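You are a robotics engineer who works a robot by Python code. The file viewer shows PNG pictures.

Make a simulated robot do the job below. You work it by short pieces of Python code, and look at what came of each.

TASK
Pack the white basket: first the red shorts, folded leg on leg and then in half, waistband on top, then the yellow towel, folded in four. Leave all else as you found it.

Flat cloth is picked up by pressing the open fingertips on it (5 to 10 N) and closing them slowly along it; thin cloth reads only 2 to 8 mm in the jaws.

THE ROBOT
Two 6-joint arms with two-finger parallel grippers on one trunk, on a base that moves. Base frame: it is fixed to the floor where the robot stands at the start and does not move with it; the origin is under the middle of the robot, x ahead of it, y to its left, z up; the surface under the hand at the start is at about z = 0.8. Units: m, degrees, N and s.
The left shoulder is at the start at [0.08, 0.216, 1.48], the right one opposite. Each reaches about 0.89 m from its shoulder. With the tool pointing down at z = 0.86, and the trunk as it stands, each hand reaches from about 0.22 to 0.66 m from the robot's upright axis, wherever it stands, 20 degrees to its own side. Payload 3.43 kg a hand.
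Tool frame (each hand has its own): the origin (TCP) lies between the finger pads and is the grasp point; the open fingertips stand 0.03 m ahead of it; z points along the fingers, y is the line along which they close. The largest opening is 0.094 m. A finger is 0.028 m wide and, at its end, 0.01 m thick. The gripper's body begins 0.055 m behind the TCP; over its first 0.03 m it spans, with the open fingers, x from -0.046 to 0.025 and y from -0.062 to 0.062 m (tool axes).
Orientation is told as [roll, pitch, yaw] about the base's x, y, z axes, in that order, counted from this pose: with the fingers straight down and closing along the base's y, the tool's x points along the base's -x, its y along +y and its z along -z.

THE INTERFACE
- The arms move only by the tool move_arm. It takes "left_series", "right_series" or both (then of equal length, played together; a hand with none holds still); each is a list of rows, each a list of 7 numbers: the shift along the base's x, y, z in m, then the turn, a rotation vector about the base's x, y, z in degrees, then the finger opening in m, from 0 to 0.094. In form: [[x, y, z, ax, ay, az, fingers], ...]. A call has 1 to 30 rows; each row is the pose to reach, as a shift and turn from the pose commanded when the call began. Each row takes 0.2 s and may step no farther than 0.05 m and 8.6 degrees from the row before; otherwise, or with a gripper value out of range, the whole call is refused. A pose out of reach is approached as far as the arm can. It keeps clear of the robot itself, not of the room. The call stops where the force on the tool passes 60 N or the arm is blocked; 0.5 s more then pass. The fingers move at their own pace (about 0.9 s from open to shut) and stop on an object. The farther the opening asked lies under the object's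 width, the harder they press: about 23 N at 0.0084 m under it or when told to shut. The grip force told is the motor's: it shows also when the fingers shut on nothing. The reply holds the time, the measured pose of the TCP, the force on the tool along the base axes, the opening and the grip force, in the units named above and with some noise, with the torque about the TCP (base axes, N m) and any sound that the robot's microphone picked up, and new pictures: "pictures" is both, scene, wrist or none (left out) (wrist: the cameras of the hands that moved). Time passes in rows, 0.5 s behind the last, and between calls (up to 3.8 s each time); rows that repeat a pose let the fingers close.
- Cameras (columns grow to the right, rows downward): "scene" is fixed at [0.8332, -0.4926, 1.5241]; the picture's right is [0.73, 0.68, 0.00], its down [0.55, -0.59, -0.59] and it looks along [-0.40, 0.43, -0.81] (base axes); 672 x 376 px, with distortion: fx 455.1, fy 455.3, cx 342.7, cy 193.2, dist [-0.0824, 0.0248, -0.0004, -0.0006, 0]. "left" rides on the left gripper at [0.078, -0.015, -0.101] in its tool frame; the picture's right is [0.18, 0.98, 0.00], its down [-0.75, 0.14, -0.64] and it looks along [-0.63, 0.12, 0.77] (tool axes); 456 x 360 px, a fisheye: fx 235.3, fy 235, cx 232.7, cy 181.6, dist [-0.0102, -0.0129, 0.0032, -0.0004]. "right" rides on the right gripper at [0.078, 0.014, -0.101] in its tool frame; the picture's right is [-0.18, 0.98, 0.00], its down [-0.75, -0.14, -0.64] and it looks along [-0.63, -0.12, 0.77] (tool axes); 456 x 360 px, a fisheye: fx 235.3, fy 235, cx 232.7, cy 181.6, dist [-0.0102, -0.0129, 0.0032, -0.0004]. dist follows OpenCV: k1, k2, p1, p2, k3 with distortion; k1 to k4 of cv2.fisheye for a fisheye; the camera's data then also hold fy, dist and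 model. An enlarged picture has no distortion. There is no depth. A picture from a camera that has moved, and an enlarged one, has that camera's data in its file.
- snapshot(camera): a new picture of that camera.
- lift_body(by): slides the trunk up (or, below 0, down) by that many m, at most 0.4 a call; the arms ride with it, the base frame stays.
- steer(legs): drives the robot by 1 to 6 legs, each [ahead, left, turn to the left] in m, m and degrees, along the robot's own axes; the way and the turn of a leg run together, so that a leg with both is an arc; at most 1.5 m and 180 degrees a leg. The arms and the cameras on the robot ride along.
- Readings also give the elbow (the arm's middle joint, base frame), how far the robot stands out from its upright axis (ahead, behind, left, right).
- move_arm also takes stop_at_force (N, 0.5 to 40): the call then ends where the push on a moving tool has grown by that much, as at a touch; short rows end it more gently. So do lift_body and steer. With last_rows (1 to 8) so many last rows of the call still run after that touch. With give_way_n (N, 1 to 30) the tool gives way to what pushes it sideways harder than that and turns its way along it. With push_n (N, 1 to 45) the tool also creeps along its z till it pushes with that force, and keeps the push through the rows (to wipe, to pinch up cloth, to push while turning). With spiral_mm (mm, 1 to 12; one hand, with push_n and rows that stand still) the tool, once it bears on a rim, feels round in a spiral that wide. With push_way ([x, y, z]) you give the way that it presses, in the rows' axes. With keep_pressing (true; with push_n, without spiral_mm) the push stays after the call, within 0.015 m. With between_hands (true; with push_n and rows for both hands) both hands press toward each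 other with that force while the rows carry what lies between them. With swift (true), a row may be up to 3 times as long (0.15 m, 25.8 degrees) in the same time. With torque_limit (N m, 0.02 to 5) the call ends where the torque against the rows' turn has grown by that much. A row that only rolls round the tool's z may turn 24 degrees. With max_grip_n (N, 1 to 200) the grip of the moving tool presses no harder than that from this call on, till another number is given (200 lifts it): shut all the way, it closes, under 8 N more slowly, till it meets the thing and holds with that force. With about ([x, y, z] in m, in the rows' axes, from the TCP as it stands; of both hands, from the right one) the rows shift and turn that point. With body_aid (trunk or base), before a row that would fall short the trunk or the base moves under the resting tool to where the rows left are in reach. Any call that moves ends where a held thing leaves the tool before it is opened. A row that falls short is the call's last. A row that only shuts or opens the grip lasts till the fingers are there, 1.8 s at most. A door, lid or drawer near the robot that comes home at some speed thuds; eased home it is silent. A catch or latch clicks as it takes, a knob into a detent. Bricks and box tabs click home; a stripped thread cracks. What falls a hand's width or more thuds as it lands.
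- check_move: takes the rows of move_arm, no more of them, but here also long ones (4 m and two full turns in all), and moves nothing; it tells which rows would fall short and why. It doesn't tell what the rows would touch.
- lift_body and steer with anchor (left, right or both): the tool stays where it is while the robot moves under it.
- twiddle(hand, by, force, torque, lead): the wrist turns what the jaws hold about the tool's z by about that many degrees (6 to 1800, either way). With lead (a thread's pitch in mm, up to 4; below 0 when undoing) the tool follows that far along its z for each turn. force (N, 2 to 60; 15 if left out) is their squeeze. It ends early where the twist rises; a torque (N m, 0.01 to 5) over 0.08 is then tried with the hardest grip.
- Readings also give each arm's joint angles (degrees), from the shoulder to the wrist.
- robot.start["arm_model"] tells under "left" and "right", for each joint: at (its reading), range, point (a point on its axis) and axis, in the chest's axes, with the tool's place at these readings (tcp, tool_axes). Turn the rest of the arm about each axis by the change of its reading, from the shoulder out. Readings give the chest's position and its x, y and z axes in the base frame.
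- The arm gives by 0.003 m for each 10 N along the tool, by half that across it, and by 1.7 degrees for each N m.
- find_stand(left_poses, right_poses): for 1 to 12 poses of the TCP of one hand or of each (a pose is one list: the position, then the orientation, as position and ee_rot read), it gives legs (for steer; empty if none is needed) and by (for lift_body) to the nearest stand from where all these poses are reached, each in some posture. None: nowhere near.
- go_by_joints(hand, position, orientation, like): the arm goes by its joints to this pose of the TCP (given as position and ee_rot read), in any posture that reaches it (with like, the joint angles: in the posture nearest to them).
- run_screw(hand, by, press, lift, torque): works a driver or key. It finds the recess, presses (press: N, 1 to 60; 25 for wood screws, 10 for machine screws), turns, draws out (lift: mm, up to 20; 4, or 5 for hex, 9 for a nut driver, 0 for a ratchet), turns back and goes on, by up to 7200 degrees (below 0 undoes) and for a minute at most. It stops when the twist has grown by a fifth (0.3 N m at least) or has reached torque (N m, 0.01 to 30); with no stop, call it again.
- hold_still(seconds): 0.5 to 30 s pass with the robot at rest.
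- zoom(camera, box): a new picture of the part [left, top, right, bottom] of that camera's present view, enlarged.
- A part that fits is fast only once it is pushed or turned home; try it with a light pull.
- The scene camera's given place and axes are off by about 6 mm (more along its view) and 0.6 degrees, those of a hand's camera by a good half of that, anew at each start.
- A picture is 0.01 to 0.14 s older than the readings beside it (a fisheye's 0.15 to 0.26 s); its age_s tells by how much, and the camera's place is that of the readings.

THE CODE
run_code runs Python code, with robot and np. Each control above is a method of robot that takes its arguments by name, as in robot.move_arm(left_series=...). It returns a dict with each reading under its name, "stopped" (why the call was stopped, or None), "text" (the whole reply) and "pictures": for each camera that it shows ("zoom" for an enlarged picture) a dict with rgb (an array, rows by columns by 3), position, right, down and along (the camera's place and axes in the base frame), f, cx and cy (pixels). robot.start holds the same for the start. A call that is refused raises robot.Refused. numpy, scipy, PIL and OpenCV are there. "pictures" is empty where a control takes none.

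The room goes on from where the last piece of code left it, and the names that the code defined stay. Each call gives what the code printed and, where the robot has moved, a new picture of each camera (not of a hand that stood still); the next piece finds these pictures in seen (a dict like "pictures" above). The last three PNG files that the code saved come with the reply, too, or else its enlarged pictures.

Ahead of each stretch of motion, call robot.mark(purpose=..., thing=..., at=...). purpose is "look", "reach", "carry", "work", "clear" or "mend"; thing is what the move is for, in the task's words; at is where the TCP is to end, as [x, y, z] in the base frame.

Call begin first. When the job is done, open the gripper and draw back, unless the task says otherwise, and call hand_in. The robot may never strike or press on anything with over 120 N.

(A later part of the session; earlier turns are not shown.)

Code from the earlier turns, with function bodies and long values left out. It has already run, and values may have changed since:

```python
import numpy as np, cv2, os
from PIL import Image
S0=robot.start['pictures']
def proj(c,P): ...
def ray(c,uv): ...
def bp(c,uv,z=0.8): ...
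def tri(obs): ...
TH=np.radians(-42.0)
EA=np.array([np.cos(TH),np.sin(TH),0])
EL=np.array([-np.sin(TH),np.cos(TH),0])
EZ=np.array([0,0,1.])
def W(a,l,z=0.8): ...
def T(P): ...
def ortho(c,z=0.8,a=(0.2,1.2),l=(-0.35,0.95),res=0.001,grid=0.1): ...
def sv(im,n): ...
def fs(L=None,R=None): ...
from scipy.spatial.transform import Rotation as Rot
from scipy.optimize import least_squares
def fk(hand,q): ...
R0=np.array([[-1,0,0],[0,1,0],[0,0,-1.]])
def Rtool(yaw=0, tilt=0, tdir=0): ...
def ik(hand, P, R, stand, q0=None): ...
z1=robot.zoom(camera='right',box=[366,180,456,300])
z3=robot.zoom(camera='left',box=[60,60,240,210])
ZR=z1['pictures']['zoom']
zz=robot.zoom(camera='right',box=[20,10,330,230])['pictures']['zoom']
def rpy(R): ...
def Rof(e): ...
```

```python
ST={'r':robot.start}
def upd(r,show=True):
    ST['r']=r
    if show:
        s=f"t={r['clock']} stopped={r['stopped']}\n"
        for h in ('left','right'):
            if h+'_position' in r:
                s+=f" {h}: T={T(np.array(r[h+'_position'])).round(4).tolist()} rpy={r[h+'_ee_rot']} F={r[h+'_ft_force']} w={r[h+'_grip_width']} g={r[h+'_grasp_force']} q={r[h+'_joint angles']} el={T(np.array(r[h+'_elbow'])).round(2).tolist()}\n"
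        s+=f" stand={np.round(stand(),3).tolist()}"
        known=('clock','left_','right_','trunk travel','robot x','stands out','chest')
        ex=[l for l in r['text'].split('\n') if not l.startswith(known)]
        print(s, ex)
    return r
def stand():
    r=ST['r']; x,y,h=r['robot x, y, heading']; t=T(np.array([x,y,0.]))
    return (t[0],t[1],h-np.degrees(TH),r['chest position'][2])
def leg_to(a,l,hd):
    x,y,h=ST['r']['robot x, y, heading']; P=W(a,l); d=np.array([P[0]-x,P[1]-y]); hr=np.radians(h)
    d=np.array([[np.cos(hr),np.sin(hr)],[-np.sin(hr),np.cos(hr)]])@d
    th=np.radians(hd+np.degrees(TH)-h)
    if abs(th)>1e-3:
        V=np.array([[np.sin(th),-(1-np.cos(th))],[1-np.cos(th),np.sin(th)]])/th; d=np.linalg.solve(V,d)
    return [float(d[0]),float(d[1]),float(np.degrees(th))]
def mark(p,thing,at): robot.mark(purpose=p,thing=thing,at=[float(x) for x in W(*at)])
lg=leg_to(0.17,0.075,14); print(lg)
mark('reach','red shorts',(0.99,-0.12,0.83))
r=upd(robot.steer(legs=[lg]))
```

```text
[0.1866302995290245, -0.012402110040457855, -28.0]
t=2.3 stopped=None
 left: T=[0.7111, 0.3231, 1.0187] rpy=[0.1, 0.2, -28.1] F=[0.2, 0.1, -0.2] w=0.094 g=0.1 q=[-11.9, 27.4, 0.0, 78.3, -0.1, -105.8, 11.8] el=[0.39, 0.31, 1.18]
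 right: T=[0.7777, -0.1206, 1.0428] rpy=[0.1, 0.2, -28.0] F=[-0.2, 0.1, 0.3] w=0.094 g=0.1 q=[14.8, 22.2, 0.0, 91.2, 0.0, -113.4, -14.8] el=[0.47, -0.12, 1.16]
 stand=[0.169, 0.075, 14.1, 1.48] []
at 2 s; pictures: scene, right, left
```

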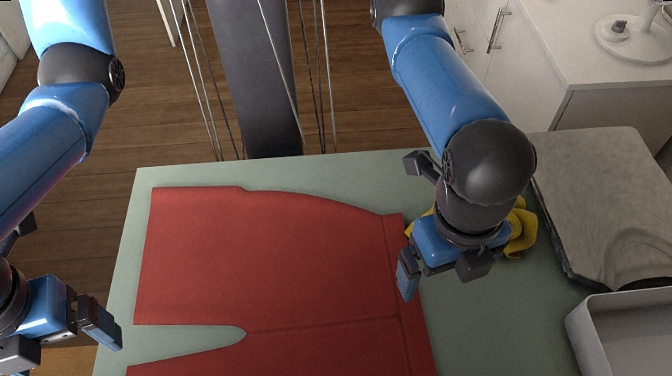

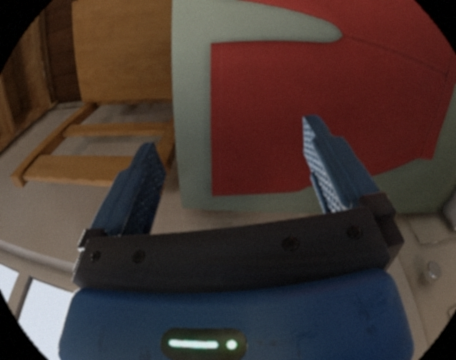

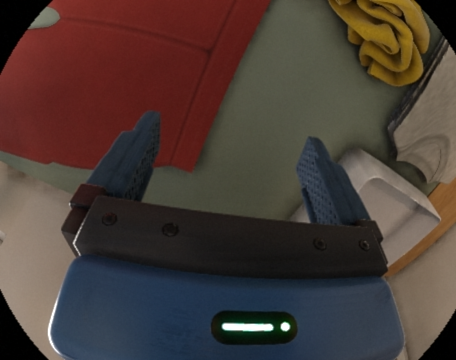

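```python
S1=dict(seen)
zr=robot.zoom(camera='right',box=[150,10,370,230])['pictures']['zoom']
zl=robot.zoom(camera='left',box=[270,110,456,300])['pictures']['zoom']
zl2=robot.zoom(camera='left',box=[100,20,280,200])['pictures']['zoom']
a=ortho(S1['right'],a=(0.55,1.15),l=(-0.3,0.5)); b=ortho(S1['left'],a=(0.35,1.15),l=(0.0,1.0))
sv(a,'a'); sv(b,'b'); sv(ortho(S1['scene'],a=(0.25,0.85)),'c')
```

```text
at 2 s; pictures: a.png, b.png, c.png
```

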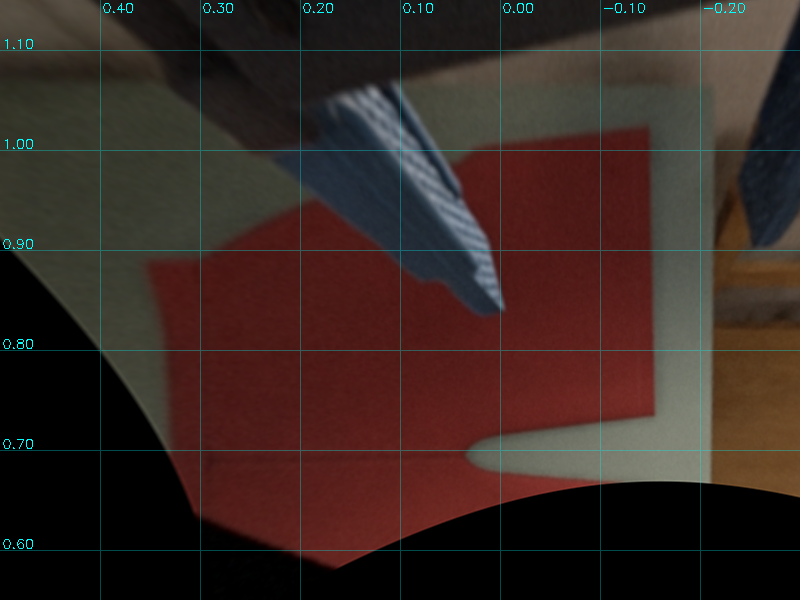

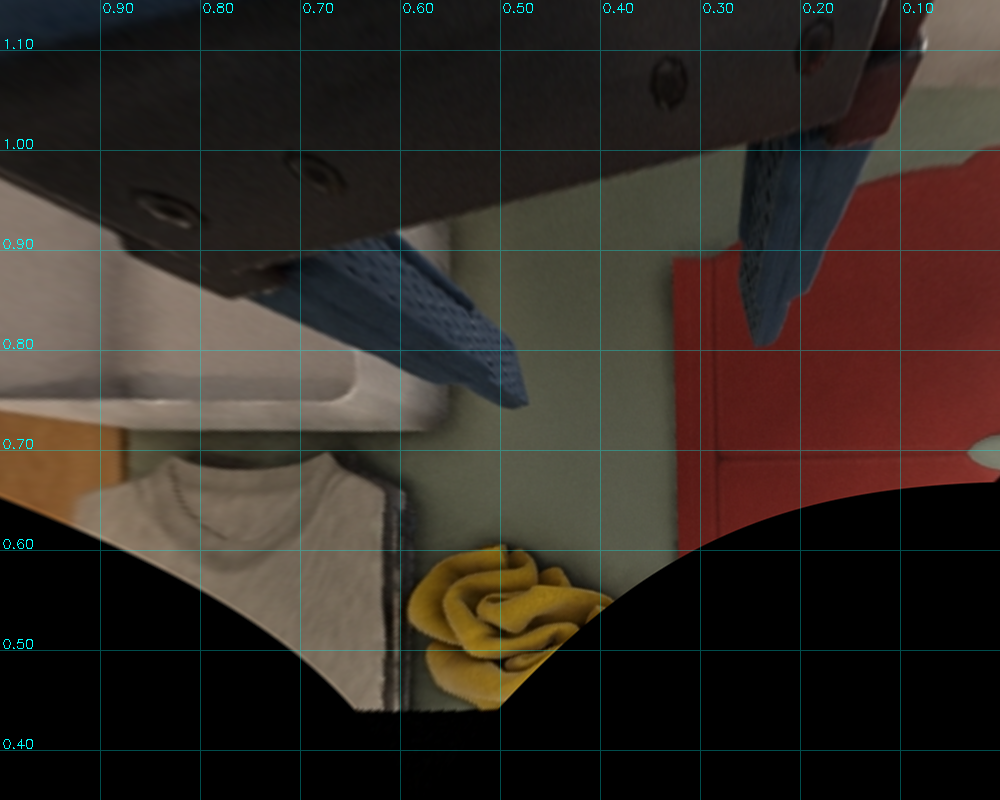

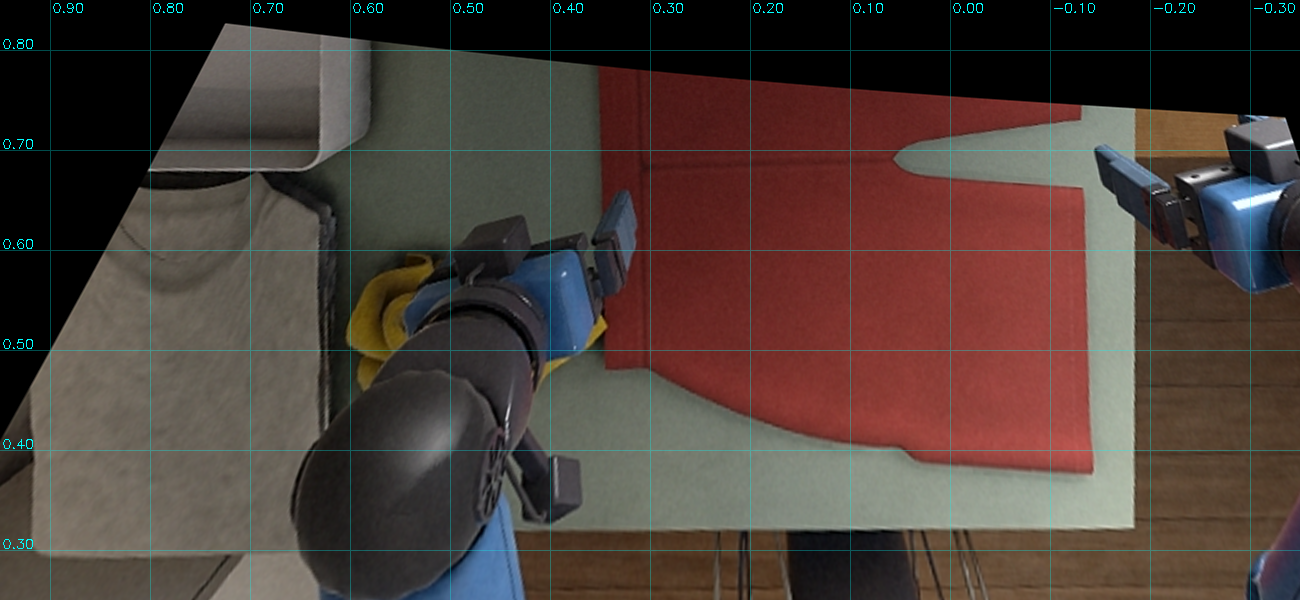

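```python
def big(c,n,k=2): 
    im=Image.fromarray(c['rgb']); im.resize((im.width*k,im.height*k),Image.LANCZOS).save(n+'.png')
big(zr,'a'); big(zl,'b'); big(zl2,'c')
```

```text
at 2 s; pictures: a.png, b.png, c.png
```

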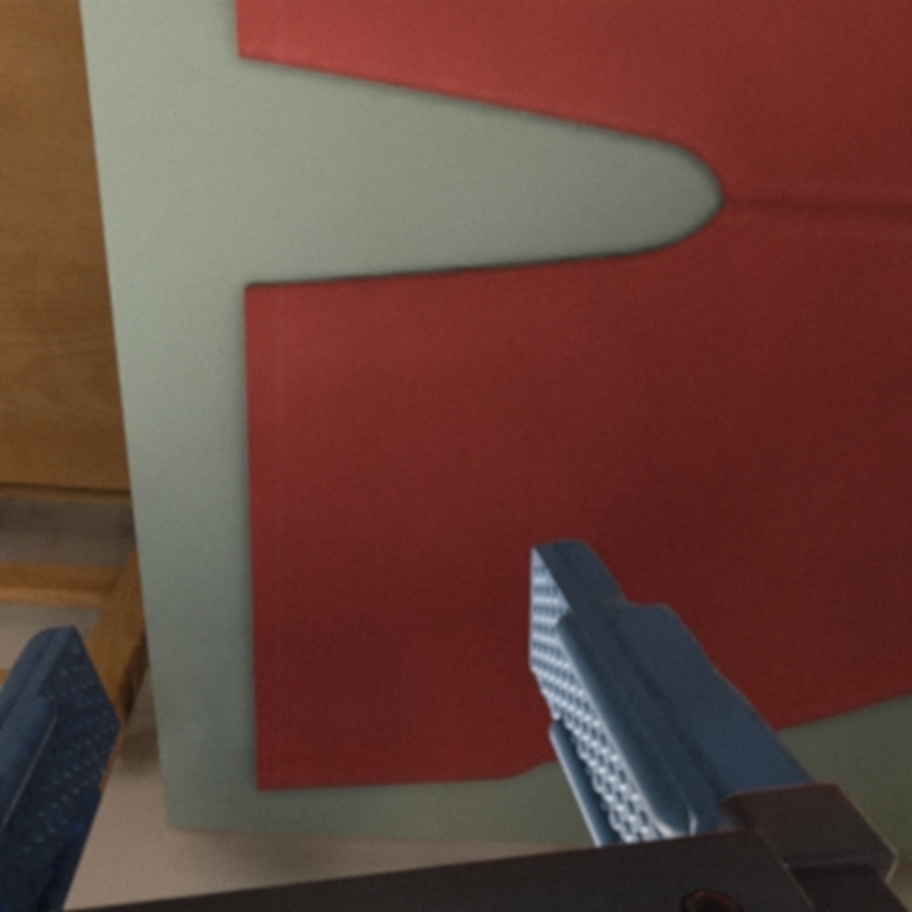

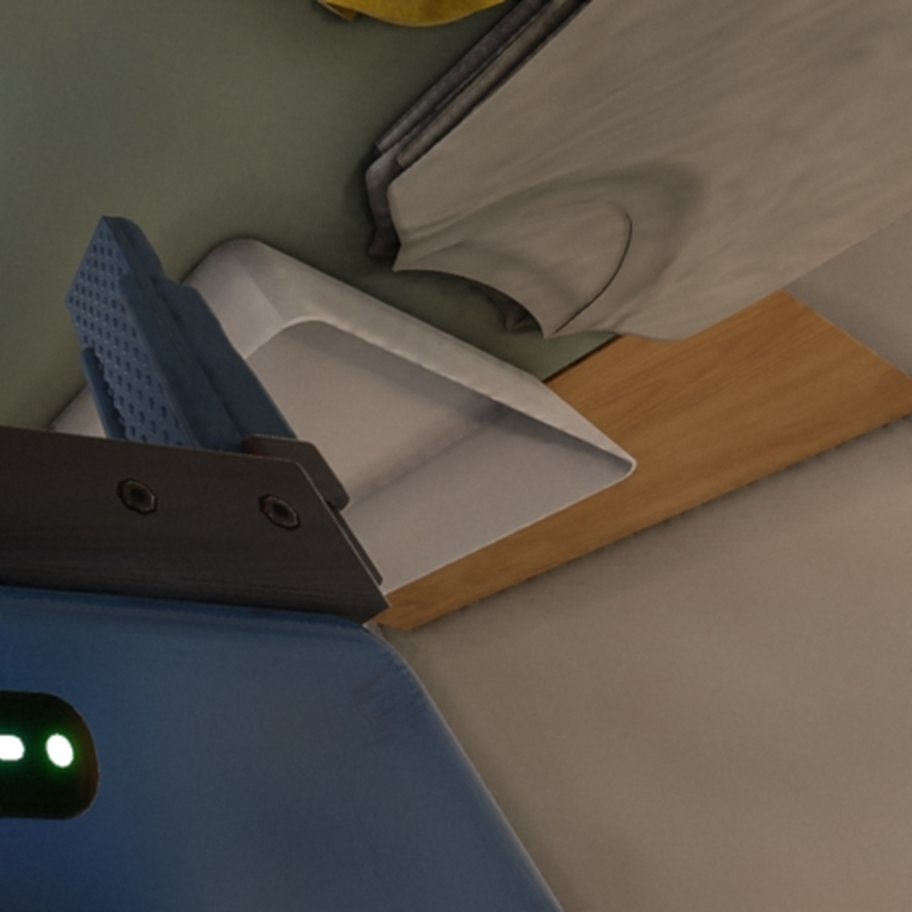

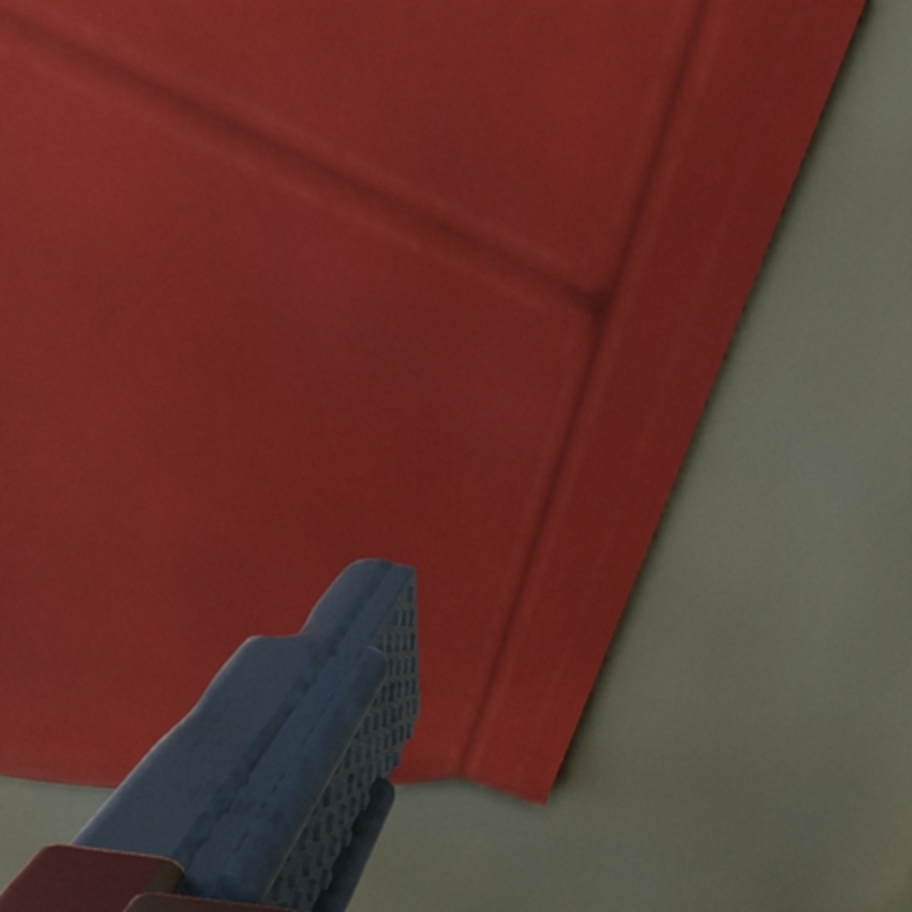

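```python
P,e=tri([(zl2,(272.5,402)),(S1['right'],(432.5,158)),(S0['left'],(32,189))]); print('far waist',T(P).round(4),e)
P,e=tri([(zr,(129,394.5)),(S0['right'],(54.5,179))]); print('far hem',T(P).round(4),e, T(bp(zr,(129,394.5),0.81)).round(4))
P,e=tri([(zr,(361.5,102)),(S0['right'],(168,85.5)),(S1['left'],(59,17))]); print('crotch',T(P).round(4),e)
P,e=tri([(zr,(122.5,143)),(S0['right'],(66,66))]); print('far in hem',T(P).round(4),e)
P,e=tri([(zr,(119,28)),(S0['right'],(76.5,27.5))]); print('near in hem',T(P).round(4),e)
P,e=tri([(S0['right'],(386,84.5)),(S0['left'],(100.5,60.5))]); print('near waist',T(P).round(4),e)
print('table far right',T(bp(zr,(84,413),0.8)).round(4))
P,e=tri([(zl,(317,232)),(ZR,(188,232))]); print('basket rim near-left',T(P).round(4),e)
print(T(bp(zl,[(25,212),(92,142),(120,119),(272,190)],0.8)).round(3))
print(T(bp(zl,[(145,163),(317,232),(192,296)],0.887)).round(3))
print('table far-left',T(bp(zl,[(184,313),(205,314)],0.8)).round(3))
zs=robot.zoom(camera='scene',box=[110,150,450,376])['pictures']['zoom']; big(zs,'a')
```

```text
far waist [0.8778 0.3322 0.8142] [array([ 5.8, -1.5]), array([-1.1, -0.2]), array([-1.5,  0.6])]
far hem [ 1.0214 -0.1469  0.8029] [array([-0.2, -0.5]), array([0. , 0.3])] [ 1.0157 -0.1461  0.81  ]
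crotch [0.6957 0.0355 0.8028] [array([ 1.6, -1. ]), array([-1.4,  0.1]), array([ 0.8, -0.1])]
far in hem [ 0.735  -0.1525  0.8015] [array([0.7, 1.1]), array([-0.1, -0.5])]
near in hem [ 0.6659 -0.1553  0.7981] [array([-0.1, -0.3]), array([0. , 0.1])]
near waist [0.4876 0.325  0.806 ] [array([-0. , -1.3]), array([-0.3,  1.4])]
table far right [ 1.0661 -0.2121  0.8   ]
basket rim near-left [0.7137 0.8319 0.8997] [array([ 7.2, -0.2]), array([-6.6, -0.8])]
[[0.925 0.553 0.8  ]
 [0.766 0.556 0.8  ]
 [0.723 0.564 0.8  ]
 [0.721 0.878 0.8  ]]
[[0.73  0.553 0.887]
 [0.722 0.855 0.887]
 [0.912 0.864 0.887]]
table far-left [[1.086 1.141 0.8  ]
 [1.068 1.196 0.8  ]]
at 2 s; pictures: a.png
```

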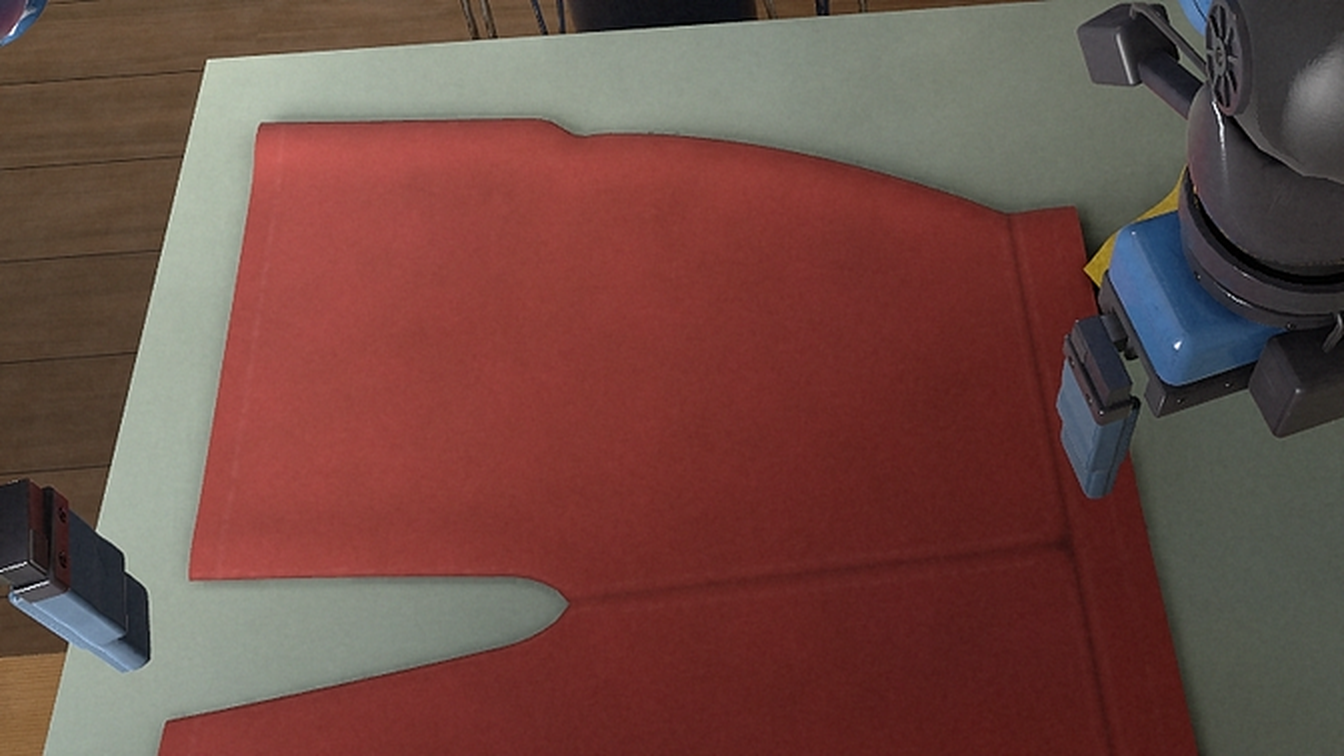

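```python
c0=S0['scene']
corr=[((0.6957,0.0355,0.804),zs,(284.5,302)),((0.735,-0.1525,0.805),zs,(83,360)),((0.666,-0.155,0.805),zs,(95,289.5)),((0.4876,0.325,0.810),zs,(539,103.5)),((0.321,-0.212,0.8),zs,(103,30)),((0.689,0.282,0.806),zs,(534,272))]
def adj(c,x):
    c=dict(c); R=Rot.from_rotvec(x[3:]).as_matrix()
    c['position']=np.array(c['position'])+x[:3]
    for k in ('right','down','along'): c[k]=R@np.array(c[k])
    return c
def f(x): return np.r_[np.concatenate([(proj(adj(c,x),W(*p))-uv)/2.0 for p,c,uv in corr]),x[:3]/0.007,x[3:]/0.011]
s=least_squares(f,np.zeros(6)); XS=s.x; print(XS[:3],np.degrees(XS[3:]),(s.fun[:12]*2).round(1))
def SC(c): return adj(c,XS)
print('near hem',T(bp(SC(zs),(129.5,62),0.808)).round(4))
def pose(h):
    r=ST['r']; return np.array(r[h+'_position']),Rof(r[h+'_ee_rot'])
CMD={h:[*pose(h),0.094] for h in ('left','right')}
def sync():
    for h in CMD: CMD[h][0],CMD[h][1]=pose(h)
from scipy.interpolate import PchipInterpolator
def path(h,wps,n,ease=True,ts=None):
    # wps: list of (P_world,R,grip) ; returns absolute samples
    P0,Rr,g0=CMD[h]
    X=[np.r_[P0,0,0,0,g0]]+[np.r_[p,Rot.from_matrix(R@Rr.T).as_rotvec(degrees=True),g] for p,R,g in wps]
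    X=np.array(X)
    if ts is None:
        d=np.maximum(np.linalg.norm(np.diff(X[:,:3],axis=0),axis=1)/0.05,np.linalg.norm(np.diff(X[:,3:6],axis=0),axis=1)/8.6)+1e-3
        ts=np.r_[0,np.cumsum(d)]/d.sum()
    u=np.arange(1,n+1)/n
    if ease: u=0.5*u+0.5*(0.5-0.5*np.cos(np.pi*u))
    Y=PchipInterpolator(ts,X)(u) if len(X)>2 else X[0]+u[:,None]*(X[1]-X[0])
    Y[:,:3]-=P0; Y[:,6]=np.clip(Y[:,6],0,0.094)
    return Y
def okrows(Y):
    Z=np.vstack([np.zeros(7),Y]); dp=np.linalg.norm(np.diff(Z[:,:3],axis=0),axis=1).max()
    Rs=Rot.from_rotvec(Z[:,3:6],degrees=True); da=np.degrees((Rs[1:]*Rs[:-1].inv()).magnitude()).max()
    return dp,da
def plan(L=None,R=None,step=0.04,ang=7.5,nmin=2,ts=None,ease=True,hold=0):
    for n in range(nmin,31):
        out={h:path(h,w,n,ease,ts) for h,w in (('left',L),('right',R)) if w}
        if all(okrows(Y)[0]<=step and okrows(Y)[1]<=ang for Y in out.values()): break
    else: print('too long',[okrows(Y) for Y in out.values()])
    if hold: out={h:np.vstack([Y]+[Y[-1:]]*hold) for h,Y in out.items()}
    return out
def kw(pl): return {h+'_series':np.round(Y,5).tolist() for h,Y in pl.items()}
def chk(pl): 
    r=robot.check_move(**kw(pl)); print(len(next(iter(pl.values()))),'rows:',r['text'])
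def run(pl,**k):
    r=upd(robot.move_arm(**kw(pl),**k))
    for h,Y in pl.items():
        y=Y[-1]; CMD[h][0]=CMD[h][0]+y[:3]; CMD[h][1]=Rot.from_rotvec(y[3:6],degrees=True).as_matrix()@CMD[h][1]; CMD[h][2]=y[6]
        P,R=pose(h); d=np.linalg.norm(P-CMD[h][0])
        if r['stopped'] or d>0.004 or 'push_n' in k:
            print(' resync',h,round(d,4)); CMD[h][0],CMD[h][1]=P,R
    return r
def simik(pl,st=None,every=3):
    st=st or stand()
    for h,Y in pl.items():
        q=ST['r'][h+'_joint angles']
        for i in list(range(every-1,len(Y)-1,every))+[len(Y)-1]:
            y=Y[i]; P=CMD[h][0]+y[:3]; R=Rot.from_rotvec(y[3:6],degrees=True).as_matrix()@CMD[h][1]
            e,q,el=ik(h,P,R,st,q); print(h,i,T(P).round(3),'err',round(e,4),q.round(0),'el',el.round(2))
R20=Rtool(0,20)
def tip2tcp(a,l,z,R): return W(a,l,z)-0.03*R[:,2]
pl=plan([(tip2tcp(0.86,0.305,1.11,R20),R20,0.07)],[(tip2tcp(0.985,-0.125,1.11,R20),R20,0.07)])
chk(pl); simik(pl)
```

```text
[-0.00466574 -0.01045684  0.00217397] [-0.55187375  0.62005065  0.26892609] [ 0.2  0.2  0.4  0.4 -0.3 -0.2  2.3 -2.1 -0.1  0.3 -2.9  1.3]
near hem [ 0.3822 -0.1656  0.808 ]
8 rows: every row is in reach
left 2 [0.758 0.317 1.06 ] err 0.0 [ -13.   33.    0.   76.   -0. -102.    8.] el [0.42 0.31 1.2 ]
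left 5 [0.822 0.309 1.115] err 0.0 [-14.  41.   0.  71.  -0. -96.   2.] el [0.46 0.31 1.23]
left 7 [0.85  0.305 1.138] err 0.0 [-14.  44.   0.  68.   0. -92.  -0.] el [0.47 0.3  1.24]
right 2 [ 0.845 -0.122  1.075] err 0.0 [  15.   31.    0.   83.    1. -107.  -10.] el [ 0.52 -0.12  1.19]
right 5 [ 0.936 -0.124  1.119] err 0.0 [ 15.  42.   0.  69.   1. -95.  -4.] el [ 0.57 -0.12  1.24]
right 7 [ 0.975 -0.125  1.138] err 0.0 [ 15.  48.   0.  61.   0. -89.  -1.] el [ 0.59 -0.12  1.26]
at 2 s; pictures: scene
```

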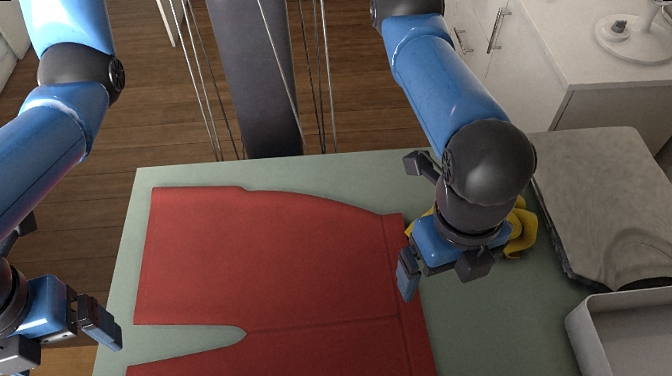

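```python
def bpa(c,uv,a=1.075):
    r=ray(c,uv); p=np.array(c['position']); t=(a-p@EA)/(r@EA); return T(p+t[:,None]*r).round(3)
print(bpa(S1['right'],[(75,275),(30,250),(5,245),(60,295),(430,272),(300,225),(150,225)]))
print(ST['r']['stands out'])
zw=robot.zoom(camera='right',box=[0,170,200,360])['pictures']['zoom']
```

```text
[[ 1.075 -0.405  0.991]
 [ 1.075 -0.56   0.964]
 [ 1.075 -0.664  0.974]
 [ 1.075 -0.423  1.042]
 [ 1.075  0.363  0.993]
 [ 1.075  0.043  0.829]
 [ 1.075 -0.277  0.846]]
[0.63, 0.39, 0.36, 0.4]
at 2 s; pictures: 029_zoom.png
```

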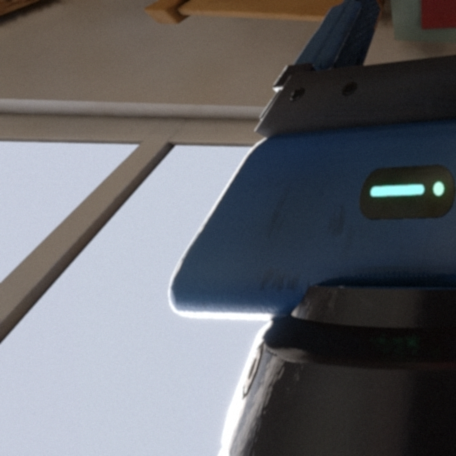

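```python
def persp(c,az,el,f=500,w=700,h=500):
    d=np.cos(np.radians(el))*(np.cos(np.radians(az))*EA+np.sin(np.radians(az))*EL)+np.sin(np.radians(el))*EZ
    rt=np.cross(d,EZ); rt/=np.linalg.norm(rt); dn=np.cross(d,rt)
    u,v=np.meshgrid(np.arange(w)-w/2,np.arange(h)-h/2)
    P=np.array(c['position'])+d+u[...,None]/f*rt+v[...,None]/f*dn
    uv=proj(c,P).astype(np.float32)
    return cv2.remap(np.ascontiguousarray(c['rgb']),uv[...,0],uv[...,1],cv2.INTER_CUBIC)
def wallmap(c,a=1.07,l=(-0.9,0.6),z=(0.7,1.3),res=0.0015):
    Z=np.arange(z[1],z[0],-res); L=np.arange(l[1],l[0],-res); ZZ,LL=np.meshgrid(Z,L,indexing='ij')
    uv=proj(c,a*EA+LL[...,None]*EL+ZZ[...,None]*EZ).astype(np.float32)
    im=cv2.remap(np.ascontiguousarray(c['rgb']),uv[...,0],uv[...,1],cv2.INTER_CUBIC)
    for v in np.arange(z[0],z[1],0.1):
        y=int((z[1]-v)/res); cv2.line(im,(0,y),(30,y),(0,255,255),1); cv2.putText(im,f'{v:.1f}',(2,y-2),0,0.45,(0,255,255),1)
    for v in np.arange(l[0],l[1],0.1):
        x=int((l[1]-v)/res); cv2.putText(im,f'{v:.1f}',(x,12),0,0.4,(0,255,255),1)
    return im
sv(np.vstack([wallmap(S0['right']),wallmap(S1['right']),wallmap(zw)]),'a')
print(T(S0['right']['position']),T(S1['right']['position']))
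```

```text
[0.56018274 0.07069337 1.1457    ] [ 0.69838262 -0.12553518  1.1442    ]
at 2 s; pictures: a.png
```

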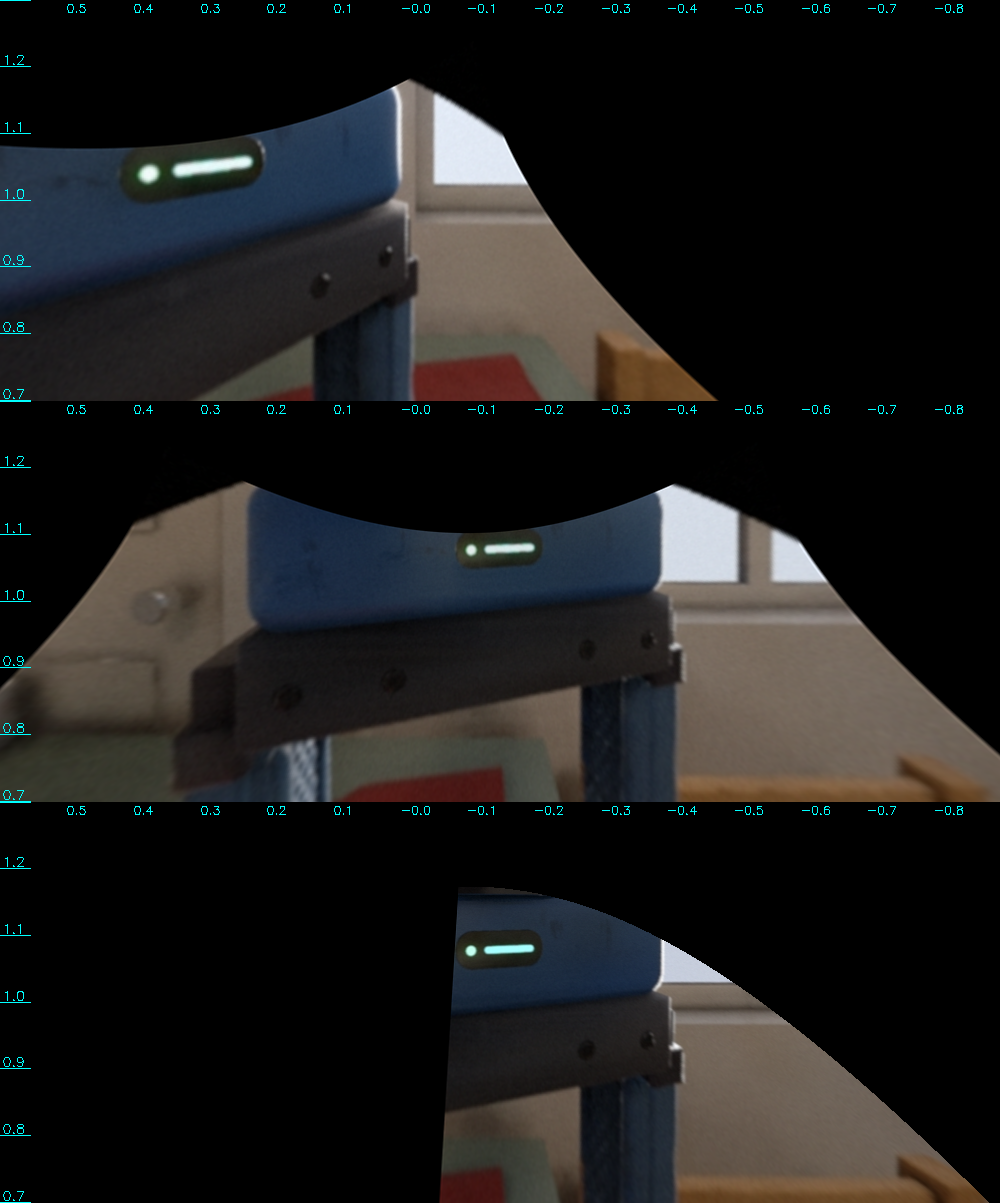

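```python
mark('reach','red shorts, far leg corners',(0.985,-0.125,0.835))
pl=plan([(tip2tcp(0.85,0.308,1.105,R20),R20,0.056)],[(tip2tcp(0.975,-0.125,1.105,R20),R20,0.056)])
r=run(pl,pictures='wrist'); S2=dict(r['pictures'])
zb=robot.zoom(camera='left',box=[270,80,456,260])['pictures']['zoom']
def lift(by,**k):
    z0=ST['r']['chest position'][2]
    r=upd(robot.lift_body(by=by,**k)); 
    if 'anchor' not in k: sync()
    return r
r=lift(-0.24)
sv(ortho(S2['left'],a=(0.55,1.15),l=(0.0,1.0)),'a'); big(zb,'b')
```

```text
t=4.8 stopped=None
 left: T=[0.8374, 0.3085, 1.1349] rpy=[-0.3, -20.1, -41.6] F=[-0.4, 0.5, -1.8] w=0.0559 g=0.1 q=[-13.6, 41.5, 0.0, 72.4, 0.3, -93.8, 0.0] el=[0.46, 0.31, 1.23]
 right: T=[0.9625, -0.1248, 1.1351] rpy=[-0.1, -19.9, -42.0] F=[-1.3, -1.1, 0.1] w=0.0559 g=0.1 q=[15.1, 45.4, 0.0, 65.1, 0.3, -90.6, -1.0] el=[0.58, -0.12, 1.25]
 stand=[0.168, 0.075, 14.1, 1.48] ["left joints allow a turn about the tool's z of: [170.0, -170.0]", "right joints allow a turn about the tool's z of: [170.0, -170.0]"]
t=8.2 stopped=None
 left: T=[0.8372, 0.3087, 0.8955] rpy=[-0.3, -20.1, -41.7] F=[0.7, -0.3, -1.3] w=0.0559 g=0.1 q=[-13.6, 41.5, 0.0, 72.3, 0.3, -93.7, -0.1] el=[0.46, 0.31, 0.99]
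 right: T=[0.9618, -0.1246, 0.8956] rpy=[-0.1, -20.0, -42.0] F=[-1.3, -2.1, -0.2] w=0.0559 g=0.0 q=[15.1, 45.3, 0.0, 65.2, 0.3, -90.5, -1.0] el=[0.58, -0.12, 1.01]
 stand=[0.168, 0.075, 14.1, 1.24] []
at 8 s; pictures: scene, right, left, a.png, b.png
```

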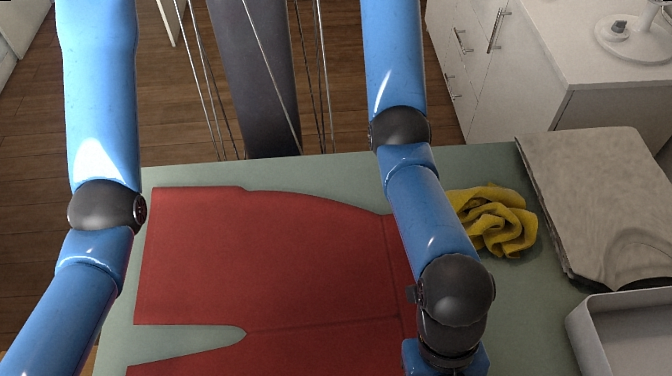

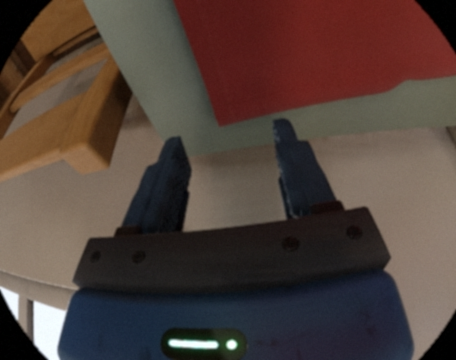

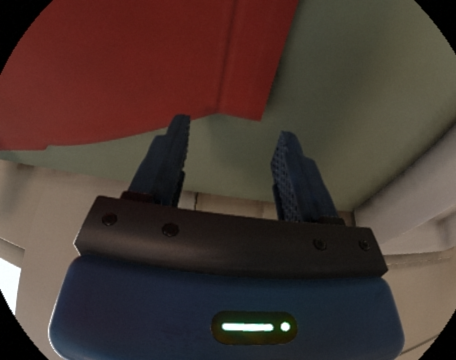

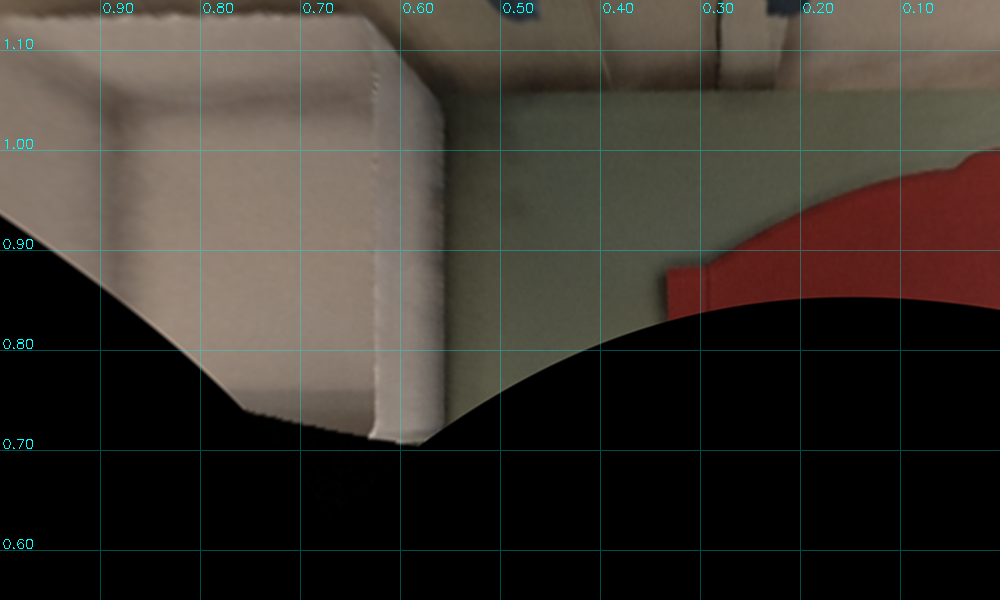

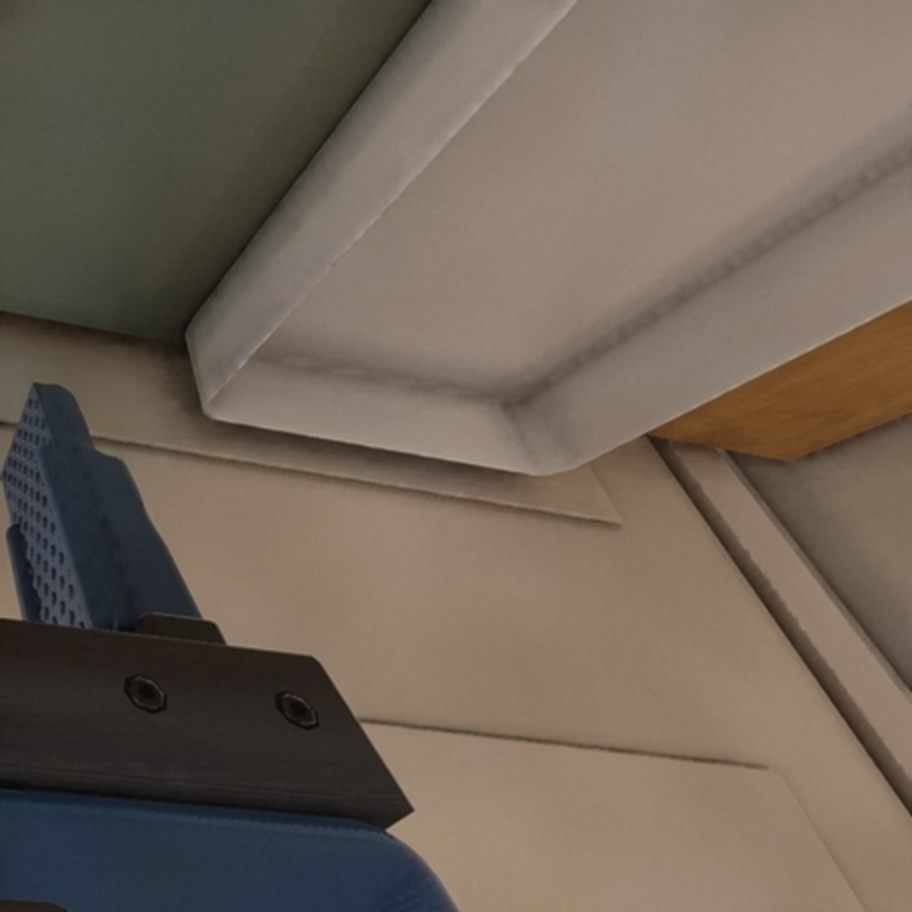

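```python
S3=dict(seen)
print('basket far rim',T(bp(zb,[(104,208),(274,238),(285,2)],0.887)).round(3), T(bp(zb,[(93,168),(255,203)],0.803)).round(3))
z3r=robot.zoom(camera='right',box=[150,30,330,210])['pictures']['zoom']
z3l=robot.zoom(camera='left',box=[150,30,330,210])['pictures']['zoom']
big(z3r,'a');big(z3l,'b')
P,e=tri([(S3['right'],(219,126)),(zr,(129,394.5))]); print(T(P).round(4),e)
P,e=tri([(S3['left'],(261,121)),(zl2,(272.5,402))]); print(T(P).round(4),e)
```

```text
basket far rim [[1.048 0.566 0.887]
 [1.046 0.866 0.887]
 [0.791 0.553 0.887]] [[1.047 0.563 0.803]
 [1.053 0.881 0.803]]
[ 1.0504 -0.1488  0.7719] [array([0.5, 0.8]), array([-0.2, -0.7])]
[0.872  0.3306 0.8199] [array([-5. ,  3.5]), array([ 5.3, -2.9])]
at 8 s; pictures: a.png, b.png
```

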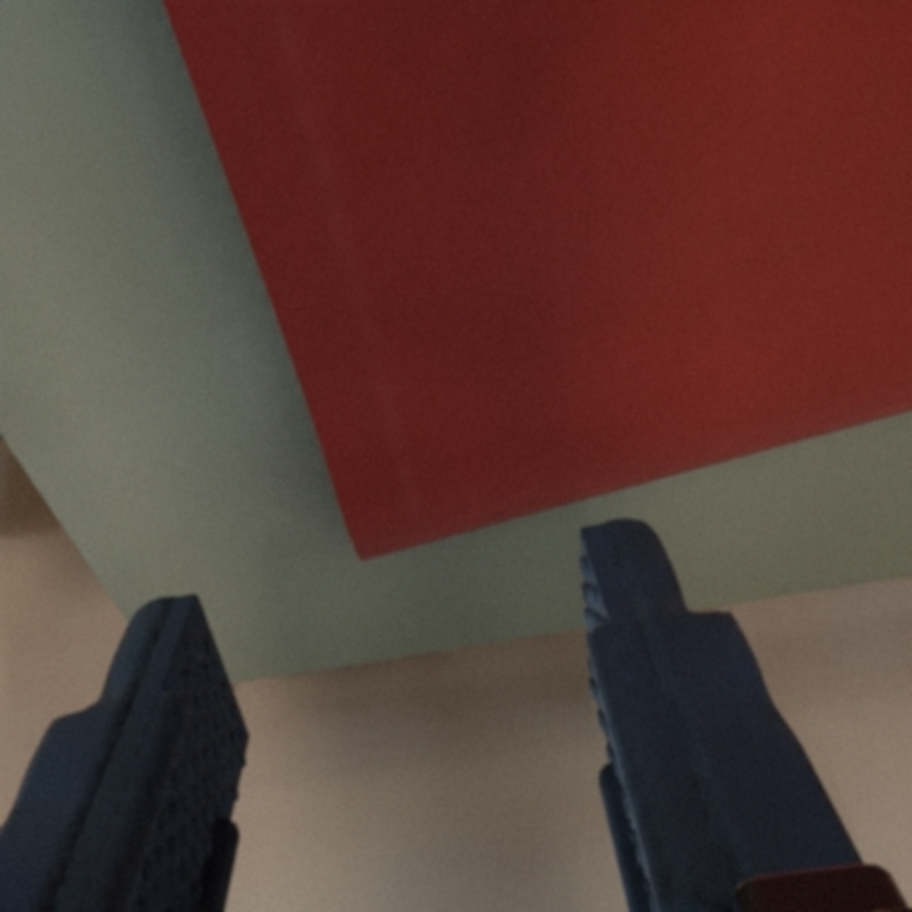

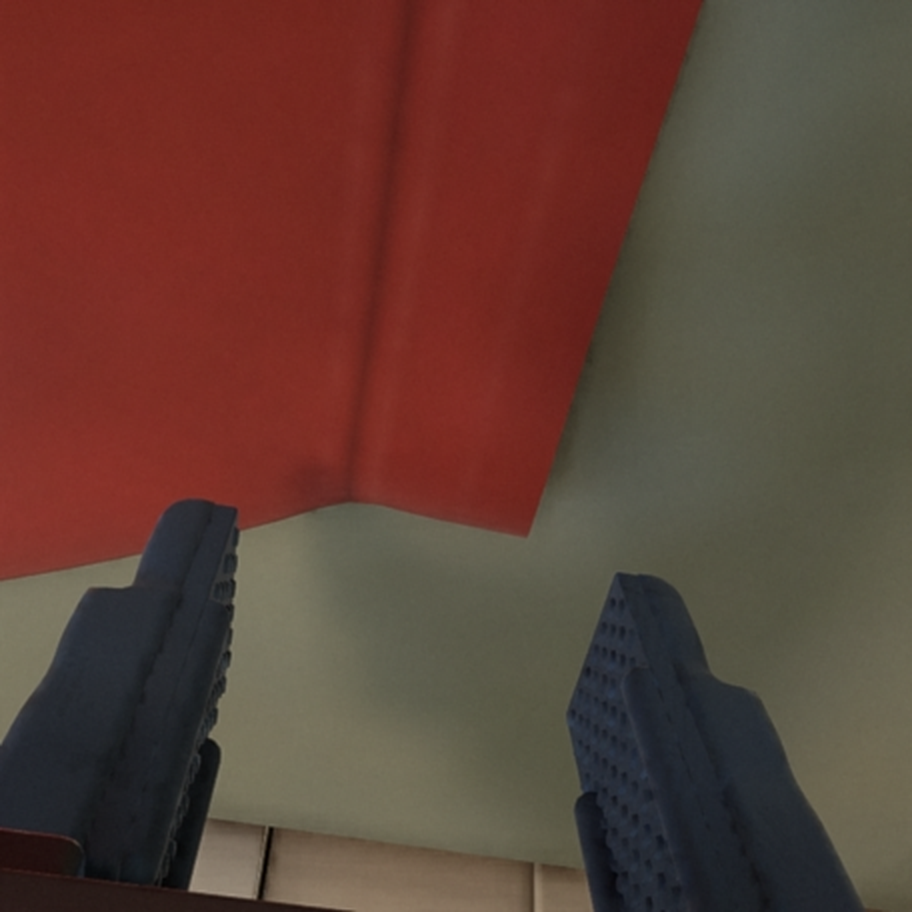

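```python
for z in (0.805,0.81,0.815,0.82):
    print(z,T(bp(z3r,[(180.5,279.5),(120,100)],z)).round(4).tolist(),T(bp(z3l,[(264.5,268.5),(176,250),(320,100)],z)).round(4).tolist())
print('table edge',T(bp(z3r,[(120,340),(440,290),(30,255)],0.8)).round(4).tolist(),T(bp(z3l,[(110,410),(280,432)],0.8)).round(4).tolist())
print(tri([(z3l,(264.5,268.5)),(S1['right'],(432.5,158))]))
```

```text
0.805 [[1.0167, -0.1417, 0.805], [0.933, -0.1427, 0.805]] [[0.8823, 0.3377, 0.805], [0.881, 0.2967, 0.805], [0.8072, 0.3342, 0.805]]
0.81 [[1.0116, -0.1407, 0.81], [0.9305, -0.1416, 0.81]] [[0.8775, 0.3364, 0.81], [0.8762, 0.2967, 0.81], [0.8047, 0.333, 0.81]]
0.815 [[1.0065, -0.1397, 0.815], [0.928, -0.1406, 0.815]] [[0.8727, 0.335, 0.815], [0.8715, 0.2966, 0.815], [0.8023, 0.3317, 0.815]]
0.82 [[1.0013, -0.1387, 0.82], [0.9255, -0.1396, 0.82]] [[0.8679, 0.3336, 0.82], [0.8667, 0.2965, 0.82], [0.7998, 0.3305, 0.82]]
table edge [[1.061, -0.1869, 0.8], [1.0617, -0.0117, 0.8], [0.9909, -0.2047, 0.8]] [[1.0574, 0.267, 0.8], [1.0536, 0.4001, 0.8]]
(array([ 0.87646209, -0.33672484,  0.81315793]), [array([0.2, 3.9]), array([-0.2, -0.7])])
at 8 s; pictures: none, as the robot has not moved
```

```python
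pl=plan([(tip2tcp(0.857,0.313,0.812,R20),R20,0.056)],[(tip2tcp(0.992,-0.122,0.812,R20),R20,0.056)],step=0.02)
chk(pl)
r=run(pl)
def pinch_rows(h,shift,g0,n_still=5,n_close=8,n_hold=3):
    rows=[[0,0,0,0,0,0,g0]]*n_still
    for i in range(1,n_close+1):
        u=i/n_close; rows.append([*(shift*u),0,0,0,g0*(1-u)])
    rows+= [rows[-1]]*n_hold
    return np.array(rows,float)
mark('work','red shorts, pinch far leg',(0.982,-0.1,0.835))
pl={'left':pinch_rows('left',-0.02*EL,0.056),'right':pinch_rows('right',0.02*EL,0.056)}
r=run(pl,push_n=7,push_way=[0,0,-1])
```

```text
4 rows: every row is in reach
t=10.1 stopped=None
 left: T=[0.8478, 0.3126, 0.8402] rpy=[0.2, -20.2, -42.3] F=[0.3, -0.8, -1.3] w=0.0559 g=0.0 q=[-13.3, 41.2, 0.0, 62.8, 0.1, -83.8, -1.0] el=[0.46, 0.31, 0.99]
 right: T=[0.9815, -0.1222, 0.8401] rpy=[-0.1, -19.9, -42.0] F=[-1.8, 1.6, 1.4] w=0.0559 g=0.0 q=[14.8, 47.9, 0.0, 50.2, 0.2, -78.1, -0.8] el=[0.59, -0.12, 1.02]
 stand=[0.168, 0.075, 14.1, 1.24] ["left joints allow a turn about the tool's z of: [170.0, -170.0]", "right joints allow a turn about the tool's z of: [170.0, -170.0]"]
t=13.5 stopped=None
 left: T=[0.8465, 0.2939, 0.8354] rpy=[0.7, -20.3, -42.4] F=[3.9, 2.5, 6.7] w=0.0085 g=4.9 q=[-15.3, 41.1, 0.0, 61.9, -1.0, -82.8, 0.9] el=[0.46, 0.3, 0.99]
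 right: T=[0.9811, -0.1039, 0.8347] rpy=[-0.1, -20.5, -41.9] F=[-5.2, -1.4, 7.1] w=0.0087 g=4.5 q=[13.1, 47.8, 0.0, 49.1, -0.4, -76.5, 0.9] el=[0.59, -0.11, 1.02]
 stand=[0.168, 0.075, 14.1, 1.24] ["left joints allow a turn about the tool's z of: [170.0, -170.0]", "right joints allow a turn about the tool's z of: [170.0, -170.0]"]
 resync left 0.0049
 resync right 0.0058
at 14 s; pictures: scene, right, left
```

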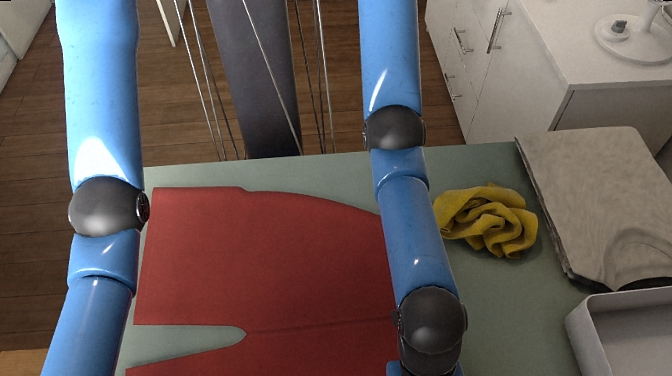

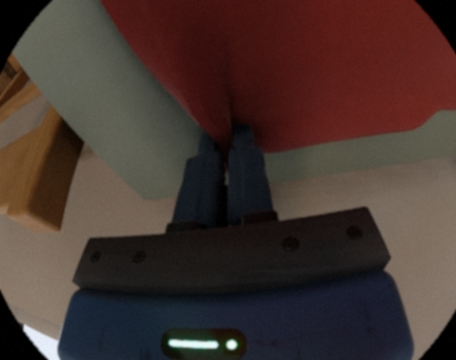

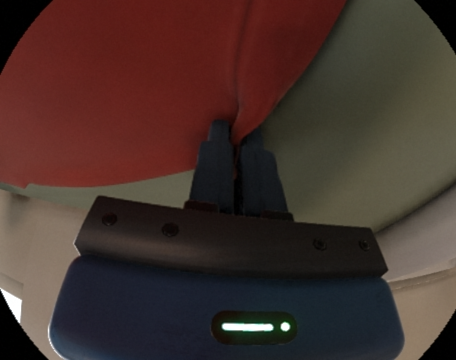

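```python
def tip(h): P,R=pose(h); return T(P+0.03*R[:,2])
print(tip('left'),tip('right'))
def wp(a,l,z,tilt,g=0.0,yaw=0,tdir=0): R=Rtool(yaw,tilt,tdir); return (tip2tcp(a,l,z,R),R,g)
for h in CMD: CMD[h][2]=0.0
L1=[wp(0.845,0.294,0.86,27),wp(0.778,0.292,0.935,48)]
R1=[wp(0.965,-0.106,0.895,27),wp(0.80,-0.112,1.035,48)]
pl1=plan(L1,R1,step=0.03,ts=[0,0.3,1]); chk(pl1); simik(pl1)
st2=(0.0,0.075,14.1,1.24)
for h,ws in (('left',[wp(0.608,0.29,0.935,48),wp(0.55,0.287,0.89,48),wp(0.508,0.285,0.83,48)]),('right',[wp(0.63,-0.113,1.035,48),wp(0.49,-0.12,0.95,48),wp(0.403,-0.123,0.83,48)])):
    for P,R,g in ws:
        e,q,el=ik(h,P,R,st2,ST['r'][h+'_joint angles']); print(h,round(e,4),q.round(0),el.round(2))
```

```text
[0.85688173 0.29418059 0.80726543] [ 0.99162573 -0.10392083  0.80659988]
14 rows: every row is in reach
left 2 [0.84  0.294 0.866] err 0.0 [-15.  38.   0.  72.  -1. -86.   1.] el [0.45 0.3  0.98]
left 5 [0.824 0.294 0.901] err 0.0 [-15.  34.   0.  85.  -0. -89.   1.] el [0.42 0.3  0.96]
left 8 [0.798 0.293 0.931] err 0.0 [-15.  28.   0.  98.  -1. -89.   1.] el [0.39 0.3  0.94]
left 11 [0.769 0.292 0.95 ] err 0.0 [-16.  22.   0. 109.  -1. -86.   1.] el [0.36 0.3  0.92]
left 13 [0.756 0.292 0.955] err 0.0 [-16.  18.   0. 113.  -1. -84.   1.] el [0.34 0.3  0.91]
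right 2 [ 0.968 -0.105  0.885] err 0.0 [ 13.  43.   0.  66.  -0. -86.   1.] el [ 0.57 -0.11  1.  ]
right 5 [ 0.935 -0.107  0.947] err 0.0 [ 13.  38.   0.  86.  -0. -94.   1.] el [ 0.55 -0.11  0.98]
right 8 [ 0.876 -0.109  1.004] err 0.0 [  13.   31.    0.  108.   -0. -102.    0.] el [ 0.52 -0.11  0.95]
right 11 [ 0.81  -0.111  1.042] err 0.0 [  14.   25.    0.  127.   -0. -107.    0.] el [ 0.48 -0.11  0.93]
right 13 [ 0.778 -0.112  1.055] err 0.0 [  14.   21.    0.  135.   -0. -108.    0.] el [ 0.46 -0.11  0.92]
left 0.0 [-16.  18.   0. 114.  -1. -84.   1.] [0.17 0.3  0.91]
left 0.0 [-17.   6.   0. 121.  -2. -79.   2.] [0.1  0.3  0.88]
left 0.0 [-18.  -4.   0. 121.  -3. -69.   3.] [0.03 0.3  0.88]
right 0.0 [  14.   21.    0.  135.   -0. -109.    0.] [ 0.3  -0.11  0.92]
right 0.0388 [ 16.  -8.   0. 147.   2. -93.  -1.] [ 0.12 -0.11  0.88]
right 0.0 [ 19. -43.   0. 146.   4. -56.  -6.] [-0.09 -0.1   0.95]
at 14 s; pictures: scene
```

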